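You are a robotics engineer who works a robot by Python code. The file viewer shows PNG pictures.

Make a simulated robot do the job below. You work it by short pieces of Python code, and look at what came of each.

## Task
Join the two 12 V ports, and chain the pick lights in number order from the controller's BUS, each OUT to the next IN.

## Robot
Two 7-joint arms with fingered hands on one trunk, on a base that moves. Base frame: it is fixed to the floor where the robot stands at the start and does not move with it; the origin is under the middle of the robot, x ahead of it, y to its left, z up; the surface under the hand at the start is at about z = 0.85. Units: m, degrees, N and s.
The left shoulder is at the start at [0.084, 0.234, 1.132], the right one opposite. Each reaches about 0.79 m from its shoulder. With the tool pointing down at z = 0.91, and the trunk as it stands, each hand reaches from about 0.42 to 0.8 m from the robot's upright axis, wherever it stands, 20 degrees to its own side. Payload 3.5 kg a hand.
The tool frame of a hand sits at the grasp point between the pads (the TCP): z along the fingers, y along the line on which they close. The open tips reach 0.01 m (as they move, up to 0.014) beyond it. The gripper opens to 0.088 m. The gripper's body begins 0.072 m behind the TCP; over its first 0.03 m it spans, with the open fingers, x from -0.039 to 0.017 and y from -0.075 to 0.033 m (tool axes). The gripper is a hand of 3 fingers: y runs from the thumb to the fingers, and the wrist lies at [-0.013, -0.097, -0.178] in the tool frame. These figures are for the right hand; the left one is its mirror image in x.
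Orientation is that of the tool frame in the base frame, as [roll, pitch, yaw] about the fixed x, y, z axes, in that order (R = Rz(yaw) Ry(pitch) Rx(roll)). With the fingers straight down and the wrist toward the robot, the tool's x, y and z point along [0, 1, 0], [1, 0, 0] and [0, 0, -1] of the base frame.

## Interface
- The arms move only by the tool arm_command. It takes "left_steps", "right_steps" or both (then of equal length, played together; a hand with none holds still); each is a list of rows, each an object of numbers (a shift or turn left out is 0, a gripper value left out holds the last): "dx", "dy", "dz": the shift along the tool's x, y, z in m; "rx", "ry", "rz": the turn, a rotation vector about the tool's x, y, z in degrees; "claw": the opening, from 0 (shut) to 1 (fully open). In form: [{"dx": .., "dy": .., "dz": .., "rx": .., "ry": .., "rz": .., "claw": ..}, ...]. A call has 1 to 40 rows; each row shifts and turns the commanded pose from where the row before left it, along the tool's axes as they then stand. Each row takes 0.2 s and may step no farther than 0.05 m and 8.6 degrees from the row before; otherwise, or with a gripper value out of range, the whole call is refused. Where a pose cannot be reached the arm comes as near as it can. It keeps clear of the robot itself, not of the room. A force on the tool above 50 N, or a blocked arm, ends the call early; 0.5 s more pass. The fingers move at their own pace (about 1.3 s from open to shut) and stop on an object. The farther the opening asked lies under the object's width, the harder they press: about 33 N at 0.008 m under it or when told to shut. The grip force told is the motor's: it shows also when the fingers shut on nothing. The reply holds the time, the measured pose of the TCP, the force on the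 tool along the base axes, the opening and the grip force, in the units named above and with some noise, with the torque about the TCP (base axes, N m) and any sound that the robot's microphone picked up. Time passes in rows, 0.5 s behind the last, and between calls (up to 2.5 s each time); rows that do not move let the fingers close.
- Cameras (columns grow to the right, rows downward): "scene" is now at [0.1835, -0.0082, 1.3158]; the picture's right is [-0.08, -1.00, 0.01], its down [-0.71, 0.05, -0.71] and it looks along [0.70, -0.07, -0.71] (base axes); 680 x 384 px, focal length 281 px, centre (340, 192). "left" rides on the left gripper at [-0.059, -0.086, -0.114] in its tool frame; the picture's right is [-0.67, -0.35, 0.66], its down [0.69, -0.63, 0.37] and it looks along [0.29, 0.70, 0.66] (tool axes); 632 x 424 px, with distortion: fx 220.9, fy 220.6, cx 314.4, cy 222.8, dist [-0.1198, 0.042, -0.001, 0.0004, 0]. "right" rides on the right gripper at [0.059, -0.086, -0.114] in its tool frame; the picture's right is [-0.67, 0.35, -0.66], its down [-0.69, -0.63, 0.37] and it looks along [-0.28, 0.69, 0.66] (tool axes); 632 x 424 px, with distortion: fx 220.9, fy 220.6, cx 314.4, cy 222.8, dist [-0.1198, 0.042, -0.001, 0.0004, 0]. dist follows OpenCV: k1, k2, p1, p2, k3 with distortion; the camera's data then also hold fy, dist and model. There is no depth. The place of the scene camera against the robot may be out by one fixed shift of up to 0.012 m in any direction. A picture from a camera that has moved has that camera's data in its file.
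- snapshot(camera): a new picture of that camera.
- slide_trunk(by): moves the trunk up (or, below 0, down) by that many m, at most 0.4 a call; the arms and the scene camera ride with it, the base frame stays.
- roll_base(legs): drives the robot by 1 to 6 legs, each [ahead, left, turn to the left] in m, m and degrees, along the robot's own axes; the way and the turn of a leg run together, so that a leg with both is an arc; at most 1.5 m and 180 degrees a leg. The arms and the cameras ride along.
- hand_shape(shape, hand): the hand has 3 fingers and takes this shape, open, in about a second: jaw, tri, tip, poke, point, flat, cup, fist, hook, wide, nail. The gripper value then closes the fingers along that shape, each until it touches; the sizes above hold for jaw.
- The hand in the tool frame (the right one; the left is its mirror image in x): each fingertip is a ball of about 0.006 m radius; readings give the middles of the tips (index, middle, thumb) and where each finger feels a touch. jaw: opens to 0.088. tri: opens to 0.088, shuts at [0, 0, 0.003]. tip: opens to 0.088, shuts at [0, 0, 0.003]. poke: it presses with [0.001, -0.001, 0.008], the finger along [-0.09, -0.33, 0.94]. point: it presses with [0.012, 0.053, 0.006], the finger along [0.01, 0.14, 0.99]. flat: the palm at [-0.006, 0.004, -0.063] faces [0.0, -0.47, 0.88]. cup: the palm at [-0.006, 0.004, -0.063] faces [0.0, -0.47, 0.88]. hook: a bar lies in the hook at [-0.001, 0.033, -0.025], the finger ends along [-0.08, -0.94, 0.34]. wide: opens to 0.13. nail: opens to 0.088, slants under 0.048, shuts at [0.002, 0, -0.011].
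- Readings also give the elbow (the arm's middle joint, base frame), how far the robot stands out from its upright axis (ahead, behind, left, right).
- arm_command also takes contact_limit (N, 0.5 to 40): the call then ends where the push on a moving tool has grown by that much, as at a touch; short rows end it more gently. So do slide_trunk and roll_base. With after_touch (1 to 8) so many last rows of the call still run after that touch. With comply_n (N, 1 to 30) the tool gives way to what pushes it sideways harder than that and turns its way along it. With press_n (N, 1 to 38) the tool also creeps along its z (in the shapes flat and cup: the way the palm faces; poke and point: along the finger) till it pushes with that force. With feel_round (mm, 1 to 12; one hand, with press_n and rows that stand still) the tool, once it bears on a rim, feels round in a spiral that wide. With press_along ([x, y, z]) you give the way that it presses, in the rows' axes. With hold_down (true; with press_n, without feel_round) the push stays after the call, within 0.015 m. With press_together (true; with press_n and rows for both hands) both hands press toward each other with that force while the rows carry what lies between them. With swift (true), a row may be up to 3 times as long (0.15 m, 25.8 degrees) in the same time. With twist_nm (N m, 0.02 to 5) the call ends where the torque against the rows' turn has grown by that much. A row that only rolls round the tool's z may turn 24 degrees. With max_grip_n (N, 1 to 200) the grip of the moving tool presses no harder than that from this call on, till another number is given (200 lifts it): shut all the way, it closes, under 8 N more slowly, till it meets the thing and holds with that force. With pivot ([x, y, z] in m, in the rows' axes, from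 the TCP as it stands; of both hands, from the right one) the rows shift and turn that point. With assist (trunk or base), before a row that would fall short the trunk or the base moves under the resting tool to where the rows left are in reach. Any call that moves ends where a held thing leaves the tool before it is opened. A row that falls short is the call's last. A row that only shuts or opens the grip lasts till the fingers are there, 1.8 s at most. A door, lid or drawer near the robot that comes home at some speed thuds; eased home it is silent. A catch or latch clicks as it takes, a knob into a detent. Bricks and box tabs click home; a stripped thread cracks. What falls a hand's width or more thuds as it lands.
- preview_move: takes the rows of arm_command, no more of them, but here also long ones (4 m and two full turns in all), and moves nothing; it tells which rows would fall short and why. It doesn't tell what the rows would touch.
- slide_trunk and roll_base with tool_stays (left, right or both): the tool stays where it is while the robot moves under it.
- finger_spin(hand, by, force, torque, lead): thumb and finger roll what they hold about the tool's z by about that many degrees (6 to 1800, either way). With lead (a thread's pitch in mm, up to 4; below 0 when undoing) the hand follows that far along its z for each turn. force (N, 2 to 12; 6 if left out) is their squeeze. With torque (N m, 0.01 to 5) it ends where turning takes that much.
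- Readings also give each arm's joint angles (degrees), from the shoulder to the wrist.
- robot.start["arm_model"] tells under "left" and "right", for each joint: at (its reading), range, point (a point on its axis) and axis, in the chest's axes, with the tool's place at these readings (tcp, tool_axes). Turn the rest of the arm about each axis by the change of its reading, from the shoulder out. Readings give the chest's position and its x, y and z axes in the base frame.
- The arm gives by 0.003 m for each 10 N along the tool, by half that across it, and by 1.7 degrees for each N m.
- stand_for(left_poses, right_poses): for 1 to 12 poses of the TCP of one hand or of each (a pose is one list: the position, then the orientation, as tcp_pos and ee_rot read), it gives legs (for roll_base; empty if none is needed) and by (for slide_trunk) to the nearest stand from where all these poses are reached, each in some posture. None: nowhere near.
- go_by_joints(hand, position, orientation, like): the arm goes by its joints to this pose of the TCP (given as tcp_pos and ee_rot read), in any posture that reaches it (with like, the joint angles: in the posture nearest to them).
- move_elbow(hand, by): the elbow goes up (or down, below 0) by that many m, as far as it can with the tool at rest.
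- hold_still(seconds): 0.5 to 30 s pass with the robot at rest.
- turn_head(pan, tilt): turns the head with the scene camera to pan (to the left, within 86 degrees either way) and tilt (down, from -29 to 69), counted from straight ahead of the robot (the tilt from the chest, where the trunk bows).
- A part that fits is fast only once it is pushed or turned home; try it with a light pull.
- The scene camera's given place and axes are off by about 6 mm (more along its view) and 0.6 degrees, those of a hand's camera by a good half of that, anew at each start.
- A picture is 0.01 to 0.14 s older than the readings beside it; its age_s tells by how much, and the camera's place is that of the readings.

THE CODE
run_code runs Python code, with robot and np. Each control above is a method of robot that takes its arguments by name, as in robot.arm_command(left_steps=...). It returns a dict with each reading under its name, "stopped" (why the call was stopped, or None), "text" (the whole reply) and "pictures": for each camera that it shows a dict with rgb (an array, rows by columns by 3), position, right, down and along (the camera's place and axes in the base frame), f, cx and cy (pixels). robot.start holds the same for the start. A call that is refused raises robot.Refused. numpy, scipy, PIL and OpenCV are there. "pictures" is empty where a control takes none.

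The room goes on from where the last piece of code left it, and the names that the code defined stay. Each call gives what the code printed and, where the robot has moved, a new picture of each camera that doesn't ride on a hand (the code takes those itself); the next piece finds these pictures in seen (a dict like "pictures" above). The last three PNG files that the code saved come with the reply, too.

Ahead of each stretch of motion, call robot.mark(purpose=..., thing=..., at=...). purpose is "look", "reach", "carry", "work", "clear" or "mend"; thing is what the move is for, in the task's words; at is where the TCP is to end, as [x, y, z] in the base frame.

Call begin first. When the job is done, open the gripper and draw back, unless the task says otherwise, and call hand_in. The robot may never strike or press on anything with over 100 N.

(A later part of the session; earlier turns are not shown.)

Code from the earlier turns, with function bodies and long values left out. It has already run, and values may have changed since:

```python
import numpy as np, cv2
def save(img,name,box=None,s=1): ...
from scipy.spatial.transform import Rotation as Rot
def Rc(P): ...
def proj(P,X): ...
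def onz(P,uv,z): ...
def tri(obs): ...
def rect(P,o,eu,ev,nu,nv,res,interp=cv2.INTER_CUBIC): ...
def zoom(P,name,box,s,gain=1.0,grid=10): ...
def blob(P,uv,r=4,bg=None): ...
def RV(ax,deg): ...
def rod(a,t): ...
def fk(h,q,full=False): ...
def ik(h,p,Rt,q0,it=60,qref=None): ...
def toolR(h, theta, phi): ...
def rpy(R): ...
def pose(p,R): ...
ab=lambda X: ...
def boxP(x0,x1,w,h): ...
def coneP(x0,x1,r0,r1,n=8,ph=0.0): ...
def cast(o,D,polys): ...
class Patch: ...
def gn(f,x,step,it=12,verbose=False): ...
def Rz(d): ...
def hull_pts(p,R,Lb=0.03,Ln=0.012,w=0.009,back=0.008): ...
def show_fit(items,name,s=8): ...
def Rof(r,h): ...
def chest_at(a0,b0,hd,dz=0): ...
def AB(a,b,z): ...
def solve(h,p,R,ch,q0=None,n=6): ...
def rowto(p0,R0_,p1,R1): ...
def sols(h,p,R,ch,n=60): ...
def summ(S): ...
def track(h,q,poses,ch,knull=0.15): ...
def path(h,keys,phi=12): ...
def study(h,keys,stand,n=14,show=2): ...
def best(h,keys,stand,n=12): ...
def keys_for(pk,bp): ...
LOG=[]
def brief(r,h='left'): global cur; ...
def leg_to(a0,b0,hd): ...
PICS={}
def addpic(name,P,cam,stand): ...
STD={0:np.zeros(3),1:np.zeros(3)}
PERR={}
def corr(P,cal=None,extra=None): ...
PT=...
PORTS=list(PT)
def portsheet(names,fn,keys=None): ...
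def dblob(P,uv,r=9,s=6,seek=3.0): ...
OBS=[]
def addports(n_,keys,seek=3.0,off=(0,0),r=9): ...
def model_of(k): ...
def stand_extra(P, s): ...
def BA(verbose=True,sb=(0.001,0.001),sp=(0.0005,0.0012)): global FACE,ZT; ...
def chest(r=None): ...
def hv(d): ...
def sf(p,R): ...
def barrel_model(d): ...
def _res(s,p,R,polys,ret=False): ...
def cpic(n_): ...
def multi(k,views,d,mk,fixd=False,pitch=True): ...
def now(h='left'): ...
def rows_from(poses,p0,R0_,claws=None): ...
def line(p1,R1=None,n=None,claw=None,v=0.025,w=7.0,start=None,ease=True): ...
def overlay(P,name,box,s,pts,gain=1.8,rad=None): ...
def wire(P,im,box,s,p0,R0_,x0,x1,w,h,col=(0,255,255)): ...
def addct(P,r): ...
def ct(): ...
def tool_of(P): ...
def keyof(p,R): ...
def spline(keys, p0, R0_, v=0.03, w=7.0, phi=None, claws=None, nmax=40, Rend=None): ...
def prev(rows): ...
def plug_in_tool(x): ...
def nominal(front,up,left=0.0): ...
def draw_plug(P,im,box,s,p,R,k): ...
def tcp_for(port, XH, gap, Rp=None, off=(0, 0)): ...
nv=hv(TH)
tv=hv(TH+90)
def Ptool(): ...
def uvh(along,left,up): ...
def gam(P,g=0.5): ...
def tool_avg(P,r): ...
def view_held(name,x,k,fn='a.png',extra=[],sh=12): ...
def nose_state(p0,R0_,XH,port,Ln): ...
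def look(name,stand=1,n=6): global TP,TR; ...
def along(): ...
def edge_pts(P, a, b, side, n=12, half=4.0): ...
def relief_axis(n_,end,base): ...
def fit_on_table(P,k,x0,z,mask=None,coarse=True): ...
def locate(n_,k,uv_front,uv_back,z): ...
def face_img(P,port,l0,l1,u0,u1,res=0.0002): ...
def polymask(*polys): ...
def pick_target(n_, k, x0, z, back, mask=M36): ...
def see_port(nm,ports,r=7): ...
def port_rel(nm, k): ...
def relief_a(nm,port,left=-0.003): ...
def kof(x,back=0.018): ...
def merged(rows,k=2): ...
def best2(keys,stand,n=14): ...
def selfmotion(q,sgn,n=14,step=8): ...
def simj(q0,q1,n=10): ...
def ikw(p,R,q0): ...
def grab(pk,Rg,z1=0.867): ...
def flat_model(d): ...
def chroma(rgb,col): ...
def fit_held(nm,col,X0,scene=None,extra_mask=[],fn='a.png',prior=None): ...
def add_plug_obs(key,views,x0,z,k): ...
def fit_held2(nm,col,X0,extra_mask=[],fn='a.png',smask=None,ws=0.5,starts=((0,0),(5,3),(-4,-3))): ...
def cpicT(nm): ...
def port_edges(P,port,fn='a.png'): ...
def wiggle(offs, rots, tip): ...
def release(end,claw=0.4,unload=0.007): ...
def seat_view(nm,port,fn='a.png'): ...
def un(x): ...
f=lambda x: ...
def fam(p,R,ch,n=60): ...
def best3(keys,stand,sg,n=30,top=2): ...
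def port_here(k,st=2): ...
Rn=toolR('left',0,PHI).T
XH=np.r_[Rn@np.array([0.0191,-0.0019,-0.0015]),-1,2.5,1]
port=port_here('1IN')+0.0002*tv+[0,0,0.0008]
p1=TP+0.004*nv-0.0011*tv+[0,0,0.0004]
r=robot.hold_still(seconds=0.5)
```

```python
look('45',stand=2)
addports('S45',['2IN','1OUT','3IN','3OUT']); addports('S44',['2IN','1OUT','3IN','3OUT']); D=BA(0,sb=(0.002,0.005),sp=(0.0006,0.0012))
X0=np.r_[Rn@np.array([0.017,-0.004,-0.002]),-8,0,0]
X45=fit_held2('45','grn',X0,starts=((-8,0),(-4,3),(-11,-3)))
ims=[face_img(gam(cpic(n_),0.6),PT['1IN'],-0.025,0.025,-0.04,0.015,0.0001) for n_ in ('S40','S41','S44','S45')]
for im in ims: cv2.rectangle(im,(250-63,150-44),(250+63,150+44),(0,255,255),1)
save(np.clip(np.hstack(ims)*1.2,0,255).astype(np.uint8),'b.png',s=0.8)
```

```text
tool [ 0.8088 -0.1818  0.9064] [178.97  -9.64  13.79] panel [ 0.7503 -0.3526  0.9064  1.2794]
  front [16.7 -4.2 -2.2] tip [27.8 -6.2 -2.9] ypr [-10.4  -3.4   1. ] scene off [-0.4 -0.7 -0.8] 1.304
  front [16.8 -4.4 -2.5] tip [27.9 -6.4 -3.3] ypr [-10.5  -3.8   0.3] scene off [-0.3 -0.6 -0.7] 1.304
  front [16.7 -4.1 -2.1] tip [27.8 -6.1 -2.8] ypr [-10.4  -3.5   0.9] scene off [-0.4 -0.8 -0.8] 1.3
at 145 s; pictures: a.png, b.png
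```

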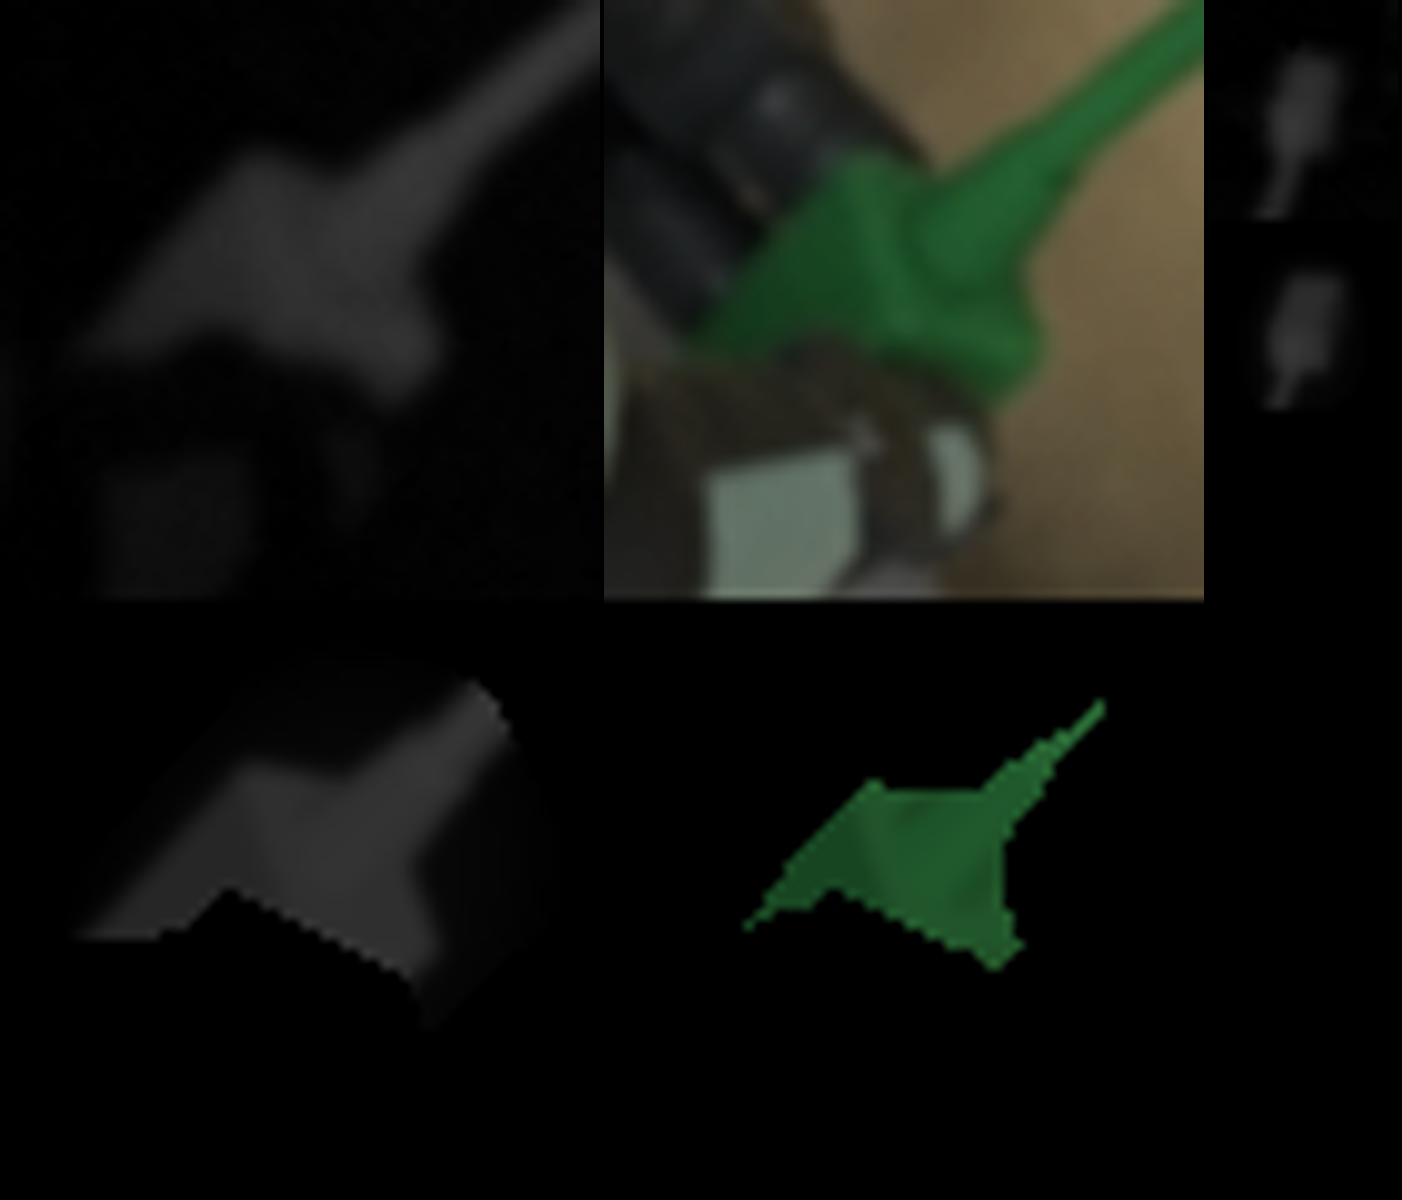

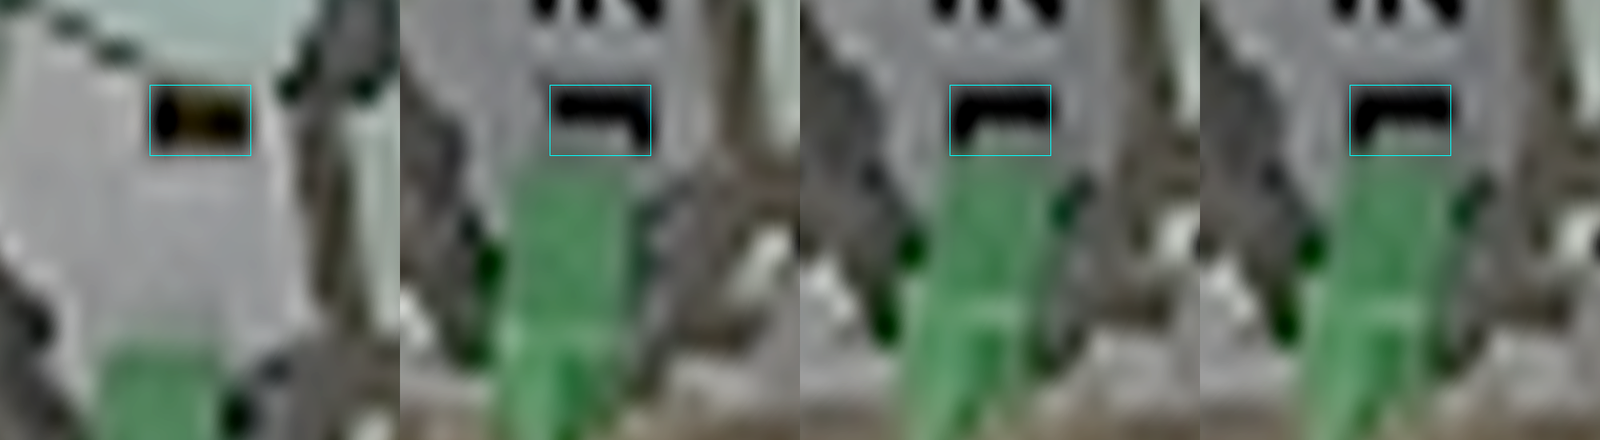

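```python
ims=[]
for n_ in ('L40','L45'):
    P=cpic(n_); im=gam(P,0.6)['rgb'].copy()
    for k in PORTS:
        X=PT[k]; d=(X-P['position'])@P['along']
        if d>0.01:
            uv=proj(P,X); print(n_,k,uv.round(1))
            if 0<uv[0]<632 and 0<uv[1]<424: cv2.drawMarker(im,tuple(int(v) for v in np.round(uv)),(255,0,0),0,5)
    ims.append(im)
save(np.vstack(ims),'a.png',s=1.8)
```

```text
L40 2IN [ 2776.7 13500.7]
L40 2OUT [332.9 505.2]
L40 1IN [281.9 308.1]
L40 1OUT [265.  241.5]
L40 3IN [252.3 188.2]
L40 3OUT [246.9 163.9]
L45 2IN [12850.4 39108.8]
L45 2OUT [377.  488.9]
L45 1IN [302.4 283.8]
L45 1OUT [279.1 218.3]
L45 3IN [261.8 168.5]
L45 3OUT [254.4 146.4]
at 145 s; pictures: a.png
```

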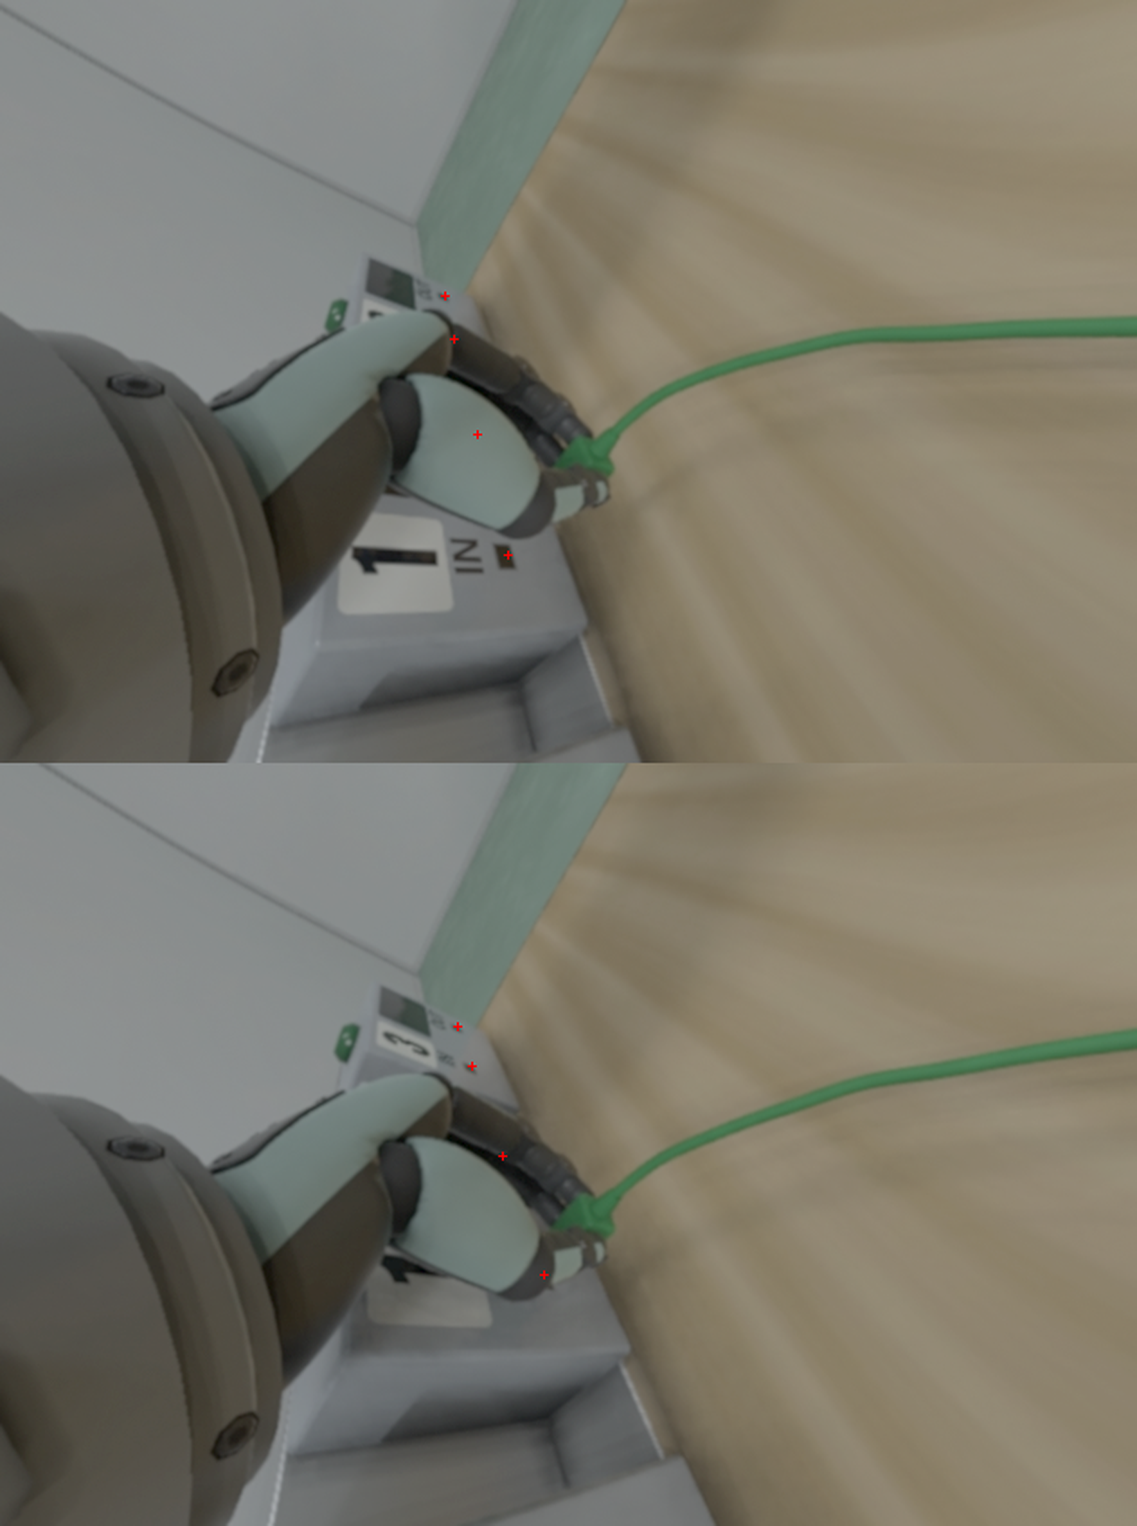

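```python
see_port('40',['1IN','3OUT']); 
for nm in ('41','45'):
    P=corr(PICS['L'+nm])
    for k in ('3IN','3OUT'):
        u0=proj(P,PT[k]); uv=dblob(P,u0,r=5,seek=3); print(nm,k,u0.round(2),uv.round(2)); OBS.append(('L'+nm,k,uv,0.4))
D=BA(0,sb=(0.002,0.005),sp=(0.0006,0.0012)); print(STD,[ (n_,(PERR[n_]*1000).round(1)) for n_ in ('L40','L41','L45','S45')])
port=port_here('1IN'); print(ab(port)); XH=X45.copy(); print(nose_state(TP,TR,XH,port,0.0122))
```

```text
1IN [280.91 307.69] [280.   308.84]
3OUT [246.51 164.2 ] [245.84 164.63]
41 3IN [258.68 170.86] [258.62 171.76]
41 3OUT [251.69 148.72] [251.45 149.4 ]
45 3IN [261.3 168.8] [260.74 169.43]
45 3OUT [254.03 146.75] [253.32 147.16]
{0: array([-0.00100354,  0.00018117, -0.00091925]), 1: array([-0.0000682 ,  0.00046791, -0.00067833]), 2: array([ 0.00107878, -0.0006543 , -0.00027533])} [('L40', array([-0.2,  0.2, -0.4,  0.3,  0.4, -0. ])), ('L41', array([-0.1, -0.1,  0.1, -0.1, -0. , -0.2])), ('L45', array([-0.1, -0. , -0.3,  0.4,  0.3, -0.2])), ('S45', array([ 0.1, -0. ,  0. , -0.2, -0.2, -0. ]))]
[ 0.7825 -0.3535  0.9041]
tip: depth -3.6 left -4.9 up -1.7 mm; yaw -9.4 pitch -5.6
at 145 s; pictures: none, as the robot has not moved
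```

```python
pp,Rp=plug_in_tool(XH); tip=pp+0.0118*Rp[:,0]
rows=wiggle([(0.0011*i,0.00067*i) for i in (1,2,3)],[(2.0*i,1.5*i,0) for i in (1,2,3)],tip)
r=robot.arm_command(left_steps=rows); brief(r)
look('46',stand=2); print(nose_state(TP,TR,XH,port-0.0014*tv,0.0122))
r=robot.arm_command(left_steps=[{}]*5,press_n=3,press_along=along()); brief(r); print(r['left_fingertips'])
look('47',stand=2); print(nose_state(TP,TR,XH,port-0.0014*tv,0.0122))
def slot_sheet(names,k,free,fn='b.png'):
    for n_ in names:
        if not any(o[0]==n_ for o in OBS): addports(n_,free)
    BA(0,sb=(0.002,0.005),sp=(0.0006,0.0012))
    ims=[face_img(gam(cpic(n_),0.6),PT[k],-0.025,0.025,-0.04,0.015,0.0001) for n_ in names]
    for im in ims: cv2.rectangle(im,(250-63,150-44),(250+63,150+44),(0,255,255),1)
    save(np.clip(np.hstack(ims)*1.2,0,255).astype(np.uint8),fn,s=1)
slot_sheet(['S46','S47'],'1IN',['2IN','1OUT','3IN','3OUT']); view_held('47',XH,'flat',sh=16,extra=[port])
```

```text
{'stopped': None, 'time_s': 145.7, 'left_tcp_pos': [0.8076, -0.1828, 0.9079], 'left_ee_rot': [178.9, -13.9, 19.6], 'left_wrist_force': [0.0, 0.1, -0.3], 'left_ft_torque': [-0.01, 0.01, 0.01], 'left_opening': 0.0109, 'left_finger_force': 33.0, 'left_joint angles': [33.9, 102.4, -42.9, 86.1, -61.8, 41.3, 110.3], 'left_elbow': [0.4952, 0.0225, 1.1679]}
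   left_touch : [[-0.0045, 0.0106, 0.0031], [0.009, 0.0058, 0.0018], [-0.006, -0.0049, 0.0003]]
   left joints allow a turn about the tool's z of : [320.0, -10.0]
tool [ 0.8077 -0.1824  0.9075] [178.87 -13.86  19.62] panel [ 0.7491 -0.353   0.9075  7.1176]
tip: depth -4.2 left -0.9 up 1.6 mm; yaw -3.5 pitch -1.5
{'stopped': None, 'time_s': 147.1, 'left_tcp_pos': [0.8099, -0.1808, 0.9056], 'left_ee_rot': [178.9, -13.8, 19.6], 'left_wrist_force': [0.4, 0.4, -0.8], 'left_ft_torque': [0.02, 0.0, -0.05], 'left_opening': 0.0114, 'left_finger_force': 33.2, 'left_joint angles': [34.4, 101.8, -42.8, 85.1, -62.1, 42.2, 109.6], 'left_elbow': [0.4972, 0.0201, 1.1667]}
   left_mean force : [-0.06, -0.07, 0.13]
   left_touch : [[-0.0055, 0.0113, 0.0029], [0.0075, 0.007, 0.0022], [-0.0075, -0.0052, 0.0012]]
   right_mean force : [0.16, -0.01, 0.24]
   left joints allow a turn about the tool's z of : [320.0, -10.0]
[[-0.0047, 0.0148, 0.0026], [0.0092, 0.0107, 0.0025], [-0.0082, -0.0074, 0.0008]]
tool [ 0.8105 -0.1811  0.9058] [178.93 -13.81  19.58] panel [ 0.752  -0.3523  0.9058  7.069 ]
tip: depth -1.2 left -0.3 up -0.2 mm; yaw -3.6 pitch -1.5
at 147 s; pictures: scene, b.png, a.png
```

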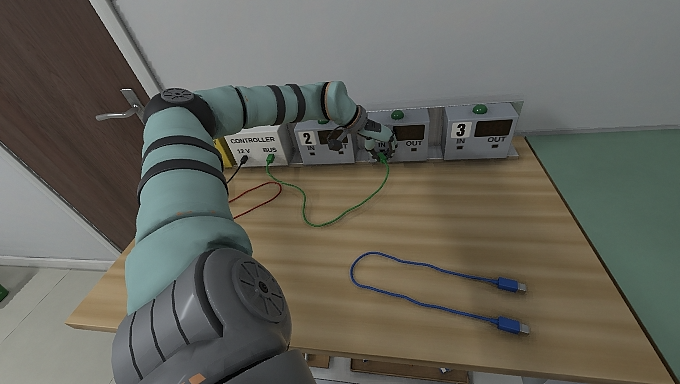

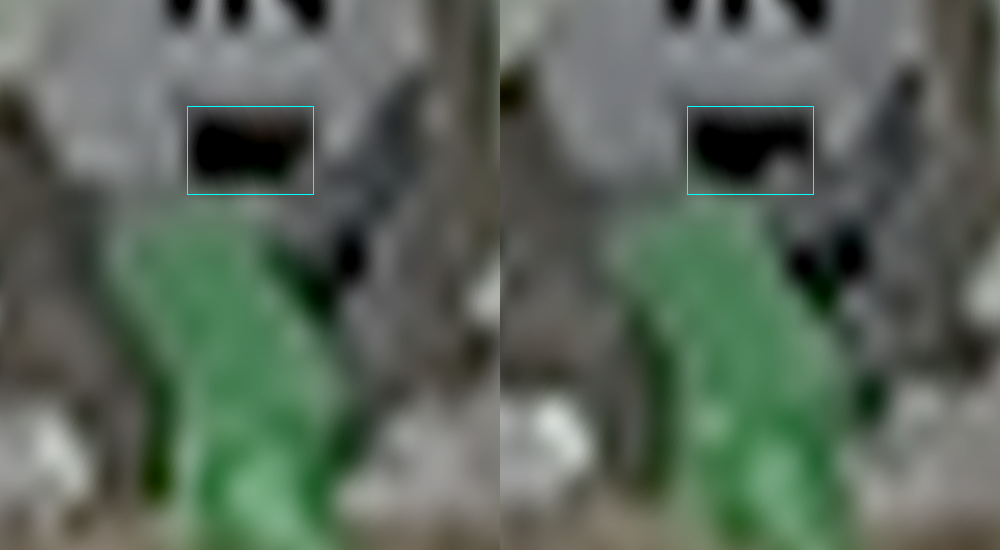

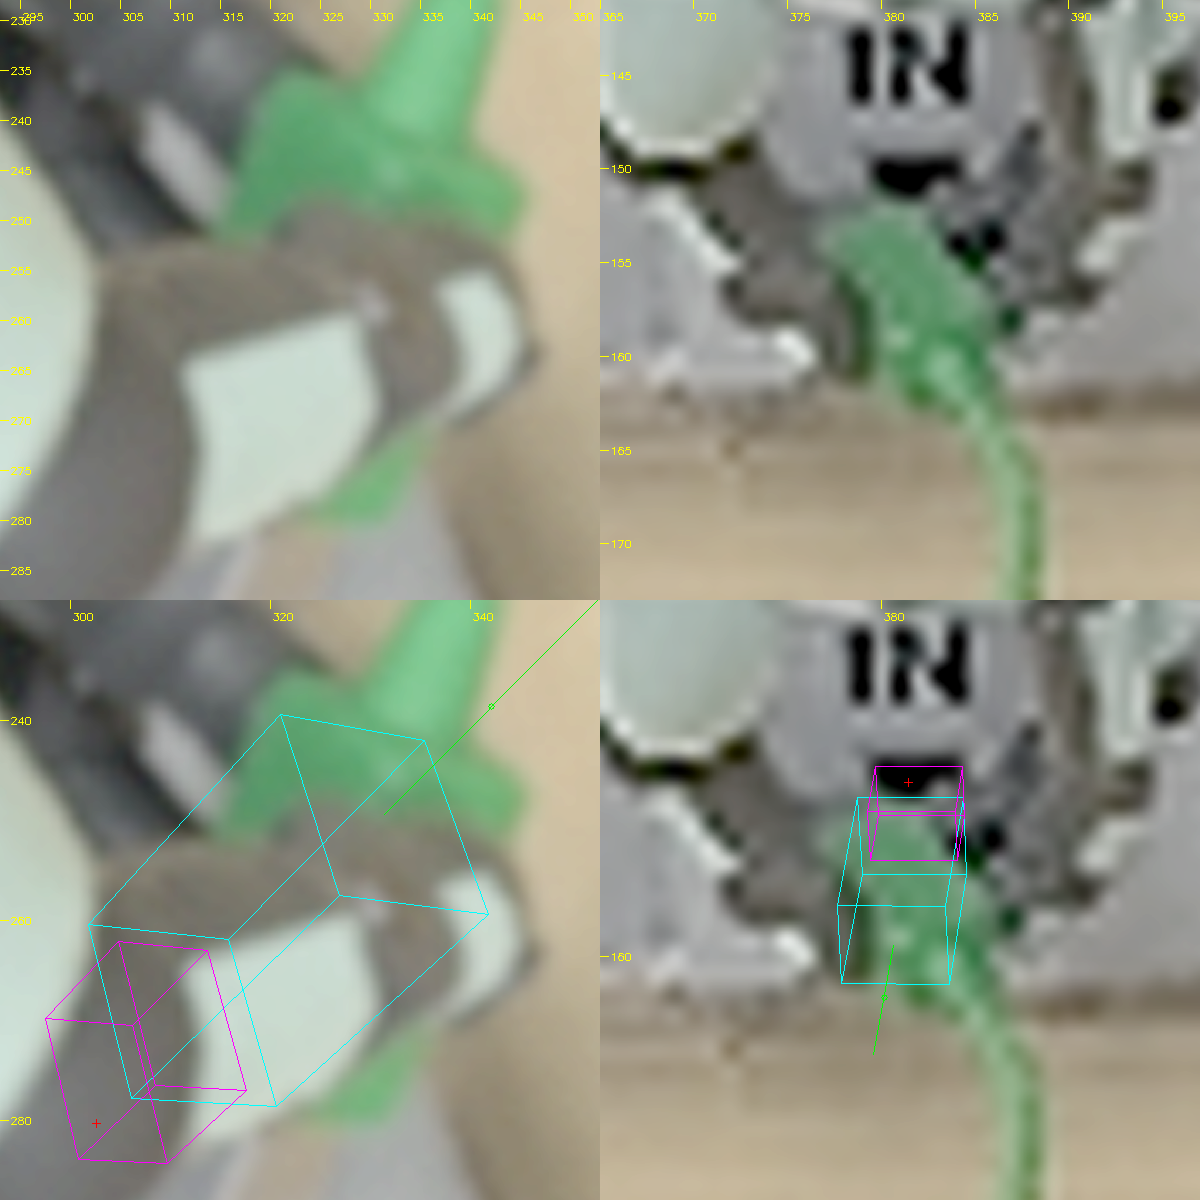

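```python
for i in range(5):
    r=robot.hold_still(seconds=0.5); LOG.append(r); cur=r
    print(r['time_s'],r['left_opening'],r['left_finger_force'],r['left_fingertips'],r.get('left_touch'),r['left_mean force'])
look('48',stand=2); view_held('48',XH,'flat',sh=16,extra=[port])
```

```text
147.6 0.0112 33.4 [[-0.0047, 0.0148, 0.0026], [0.0092, 0.0107, 0.0025], [-0.0082, -0.0074, 0.0008]] [[-0.0057, 0.0105, 0.0035], [0.0086, 0.0065, 0.0019], [-0.007, -0.0046, 0.0011]] [-0.01, 0.14, -0.26]
148.2 0.0112 33.1 [[-0.0047, 0.0148, 0.0026], [0.0092, 0.0107, 0.0025], [-0.0082, -0.0074, 0.0008]] [[-0.0066, 0.0108, 0.0032], [0.0084, 0.0069, 0.0017], [-0.0066, -0.0049, 0.0016]] [-0.3, -0.06, -0.08]
148.7 0.0112 33.2 [[-0.0047, 0.0148, 0.0026], [0.01, 0.0109, 0.0024], [-0.0069, -0.0079, 0.0012]] [[-0.0064, 0.0116, 0.0026], [0.0092, 0.0079, 0.0016], [-0.0069, -0.0053, 0.0014]] [0.26, 0.05, 0.51]
149.2 0.0112 33.0 [[-0.0047, 0.0148, 0.0026], [0.01, 0.0109, 0.0024], [-0.0069, -0.0079, 0.0012]] [[-0.006, 0.0107, 0.0031], [0.0089, 0.0075, 0.0021], [-0.0063, -0.0057, 0.0011]] [-0.03, -0.13, -0.09]
149.7 0.0111 33.6 [[-0.0047, 0.0148, 0.0026], [0.01, 0.0109, 0.0024], [-0.0066, -0.0079, 0.0011]] [[-0.0061, 0.0119, 0.0032], [0.01, 0.0079, 0.0017], [-0.0063, -0.0051, 0.0003]] [-0.21, 0.11, -0.29]
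tool [ 0.8104 -0.181   0.9058] [178.93 -13.82  19.58] panel [ 0.752  -0.3522  0.9058  7.0745]
at 150 s; pictures: scene, a.png
```

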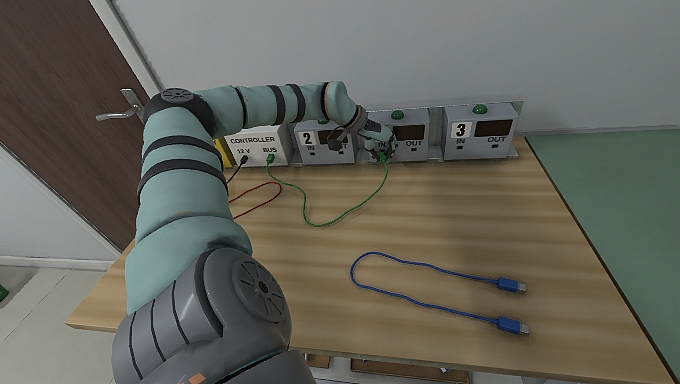

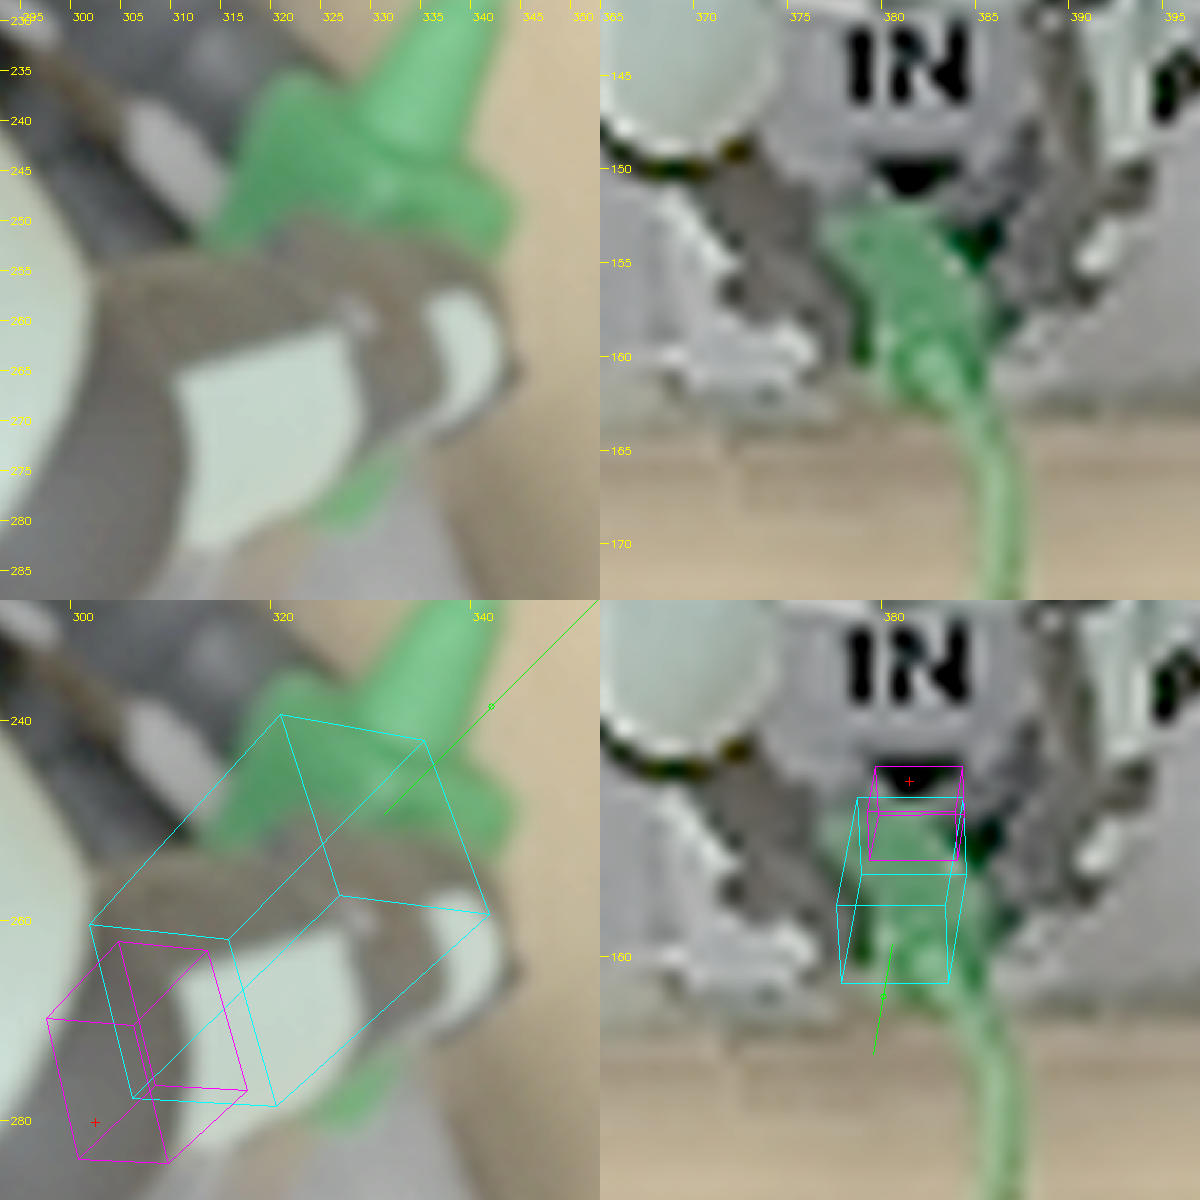

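```python
r=robot.arm_command(left_steps=[{}]*4,max_grip_n=20); brief(r); print(r['left_fingertips'])
look('49',stand=2); slot_sheet(['S49'],'1IN',['2IN','1OUT','3IN','3OUT']); view_held('49',XH,'flat',sh=16,extra=[port])
```

```text
{'stopped': None, 'time_s': 150.9, 'left_tcp_pos': [0.8098, -0.1807, 0.9056], 'left_ee_rot': [178.9, -13.8, 19.6], 'left_wrist_force': [0.4, -0.2, -0.1], 'left_ft_torque': [0.0, 0.01, -0.01], 'left_opening': 0.012, 'left_finger_force': 20.3, 'left_joint angles': [34.3, 101.8, -42.8, 85.1, -62.1, 42.2, 109.6], 'left_elbow': [0.5007, 0.0232, 1.1626]}
   left_mean force : [-0.24, -0.05, -0.15]
   left_touch : [[-0.0087, 0.0112, 0.0038], [0.0106, 0.0128, 0.0043], [-0.0012, -0.0033, 0.0015]]
   right_mean force : [0.05, 0.13, -0.04]
   left joints allow a turn about the tool's z of : [320.0, -10.0]
[[-0.0077, 0.0134, 0.0026], [0.0103, 0.0149, 0.0037], [-0.0008, -0.008, 0.001]]
tool [ 0.8104 -0.181   0.9058] [178.93 -13.81  19.57] panel [ 0.7519 -0.3522  0.9058  7.066 ]
at 151 s; pictures: scene, b.png, a.png
```

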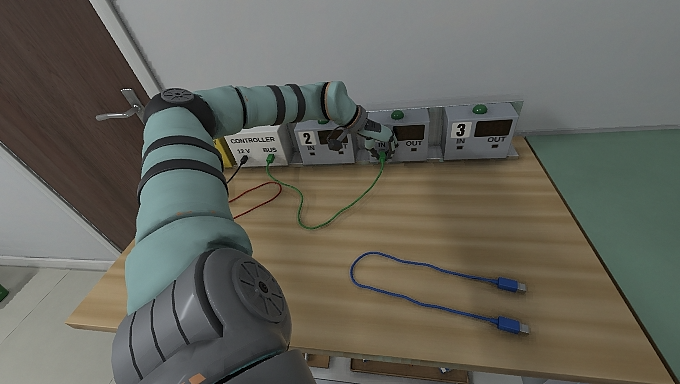

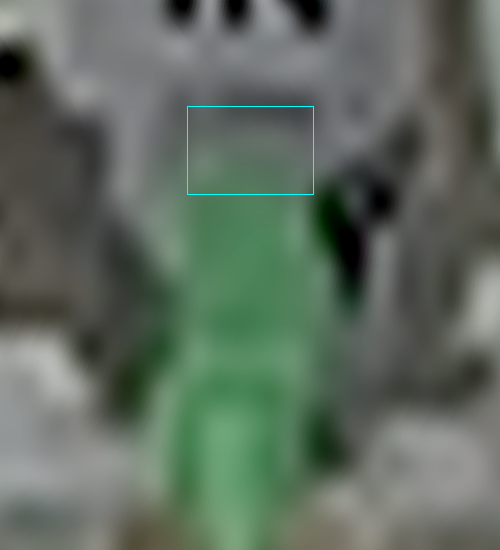

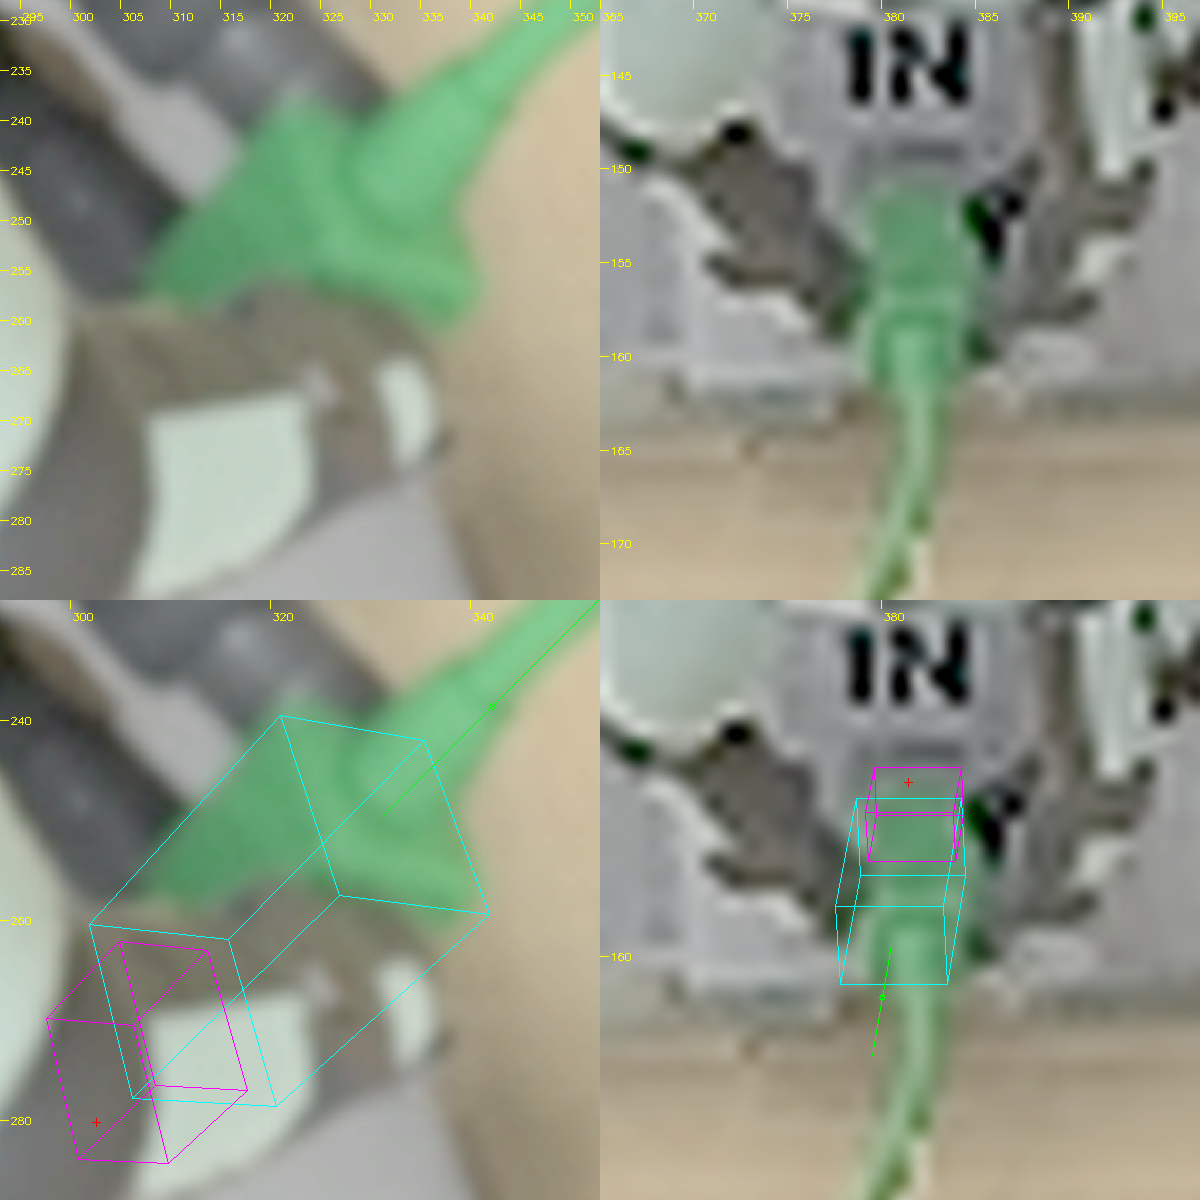

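```python
X0=np.r_[Rn@np.array([0.017,-0.004,-0.001]),-4,0,0]
X49=fit_held2('49','grn',X0,starts=((-4,0),(0,3),(-8,-3))); print(nose_state(TP,TR,X49,port-0.0014*tv,0.0122))
```

```text
front [16.7 -2.7 -1.5] tip [28.  -3.7 -2. ] ypr [-5.  -2.3  5.6] scene off [ 0.3 -1.3  0.1] 1.435
  front [16.9 -3.2 -1.9] tip [28.1 -4.4 -2.4] ypr [-5.9 -2.5  0.8] scene off [ 0.4 -1.3  0.1] 1.432
  front [17.1 -3.8 -2.6] tip [28.3 -5.1 -3.2] ypr [-6.4 -3.1  4.2] scene off [ 0.2 -1.1 -0.1] 1.44
tip: depth -1.2 left 1.7 up 0.3 mm; yaw 0.9 pitch -0.6
at 151 s; pictures: a.png
```

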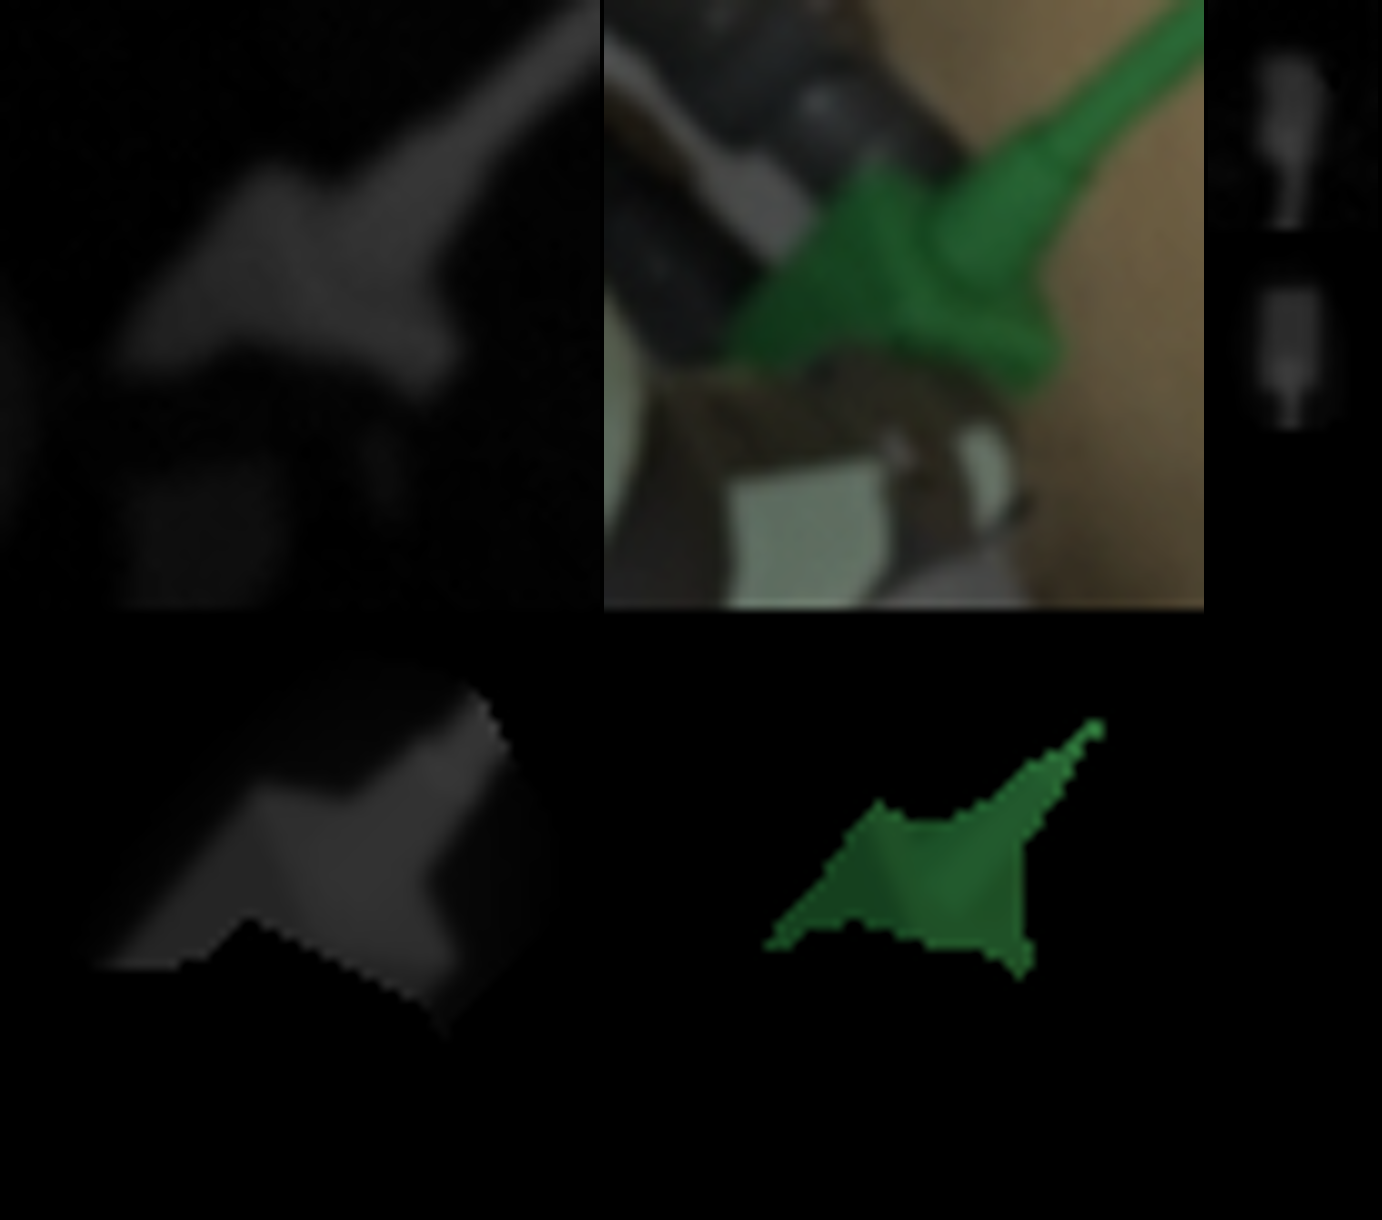

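```python
robot.mark(purpose='work',thing='press green plug into IN of pick light 1',at=[float(v) for v in TP+0.016*nv])
XH=X49.copy(); pp,Rp=plug_in_tool(XH); tip=pp+0.0118*Rp[:,0]
rows=wiggle([(-0.0004,0.0002)],[(-2,0,0)],tip)+[{}]*7
r=robot.arm_command(left_steps=rows,press_n=12,press_along=along()); brief(r); print(r['left_fingertips'],'snap' in r['text'])
look('50',stand=2); print(nose_state(TP,TR,XH,port-0.0005*tv,0.0122)); slot_sheet(['S49','S50'],'1IN',['2IN','1OUT','3IN','3OUT']); view_held('50',XH,'flat',sh=16,extra=[port])
```

```text
{'stopped': None, 'time_s': 153.0, 'left_tcp_pos': [0.8194, -0.1803, 0.9072], 'left_ee_rot': [179.0, -14.1, 17.7], 'left_wrist_force': [-6.0, -1.5, 0.5], 'left_ft_torque': [0.02, 0.02, 0.02], 'left_opening': 0.0104, 'left_finger_force': 20.4, 'left_joint angles': [36.0, 99.4, -42.5, 80.9, -62.9, 46.5, 104.8], 'left_elbow': [0.5028, 0.0204, 1.1593]}
   left_mean force : [-4.15, -2.05, -0.08]
   left_touch : [[-0.0093, 0.0147, 0.0048], [0.0088, 0.0095, 0.0034], [-0.0101, -0.002, 0.0008]]
   right_mean force : [-0.23, 0.03, 0.07]
   left joints allow a turn about the tool's z of : [320.0, -10.0]
[[-0.0078, 0.014, 0.0036], [0.0106, 0.0097, 0.0018], [-0.0108, -0.0054, 0.0005]] False
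tool [ 0.8191 -0.1804  0.9077] [179.02 -13.99  17.72] panel [ 0.7606 -0.3534  0.9077  5.2088]
tip: depth 7.4 left -1.4 up 2.3 mm; yaw -0.9 pitch -0.4
at 153 s; pictures: scene, b.png, a.png
```

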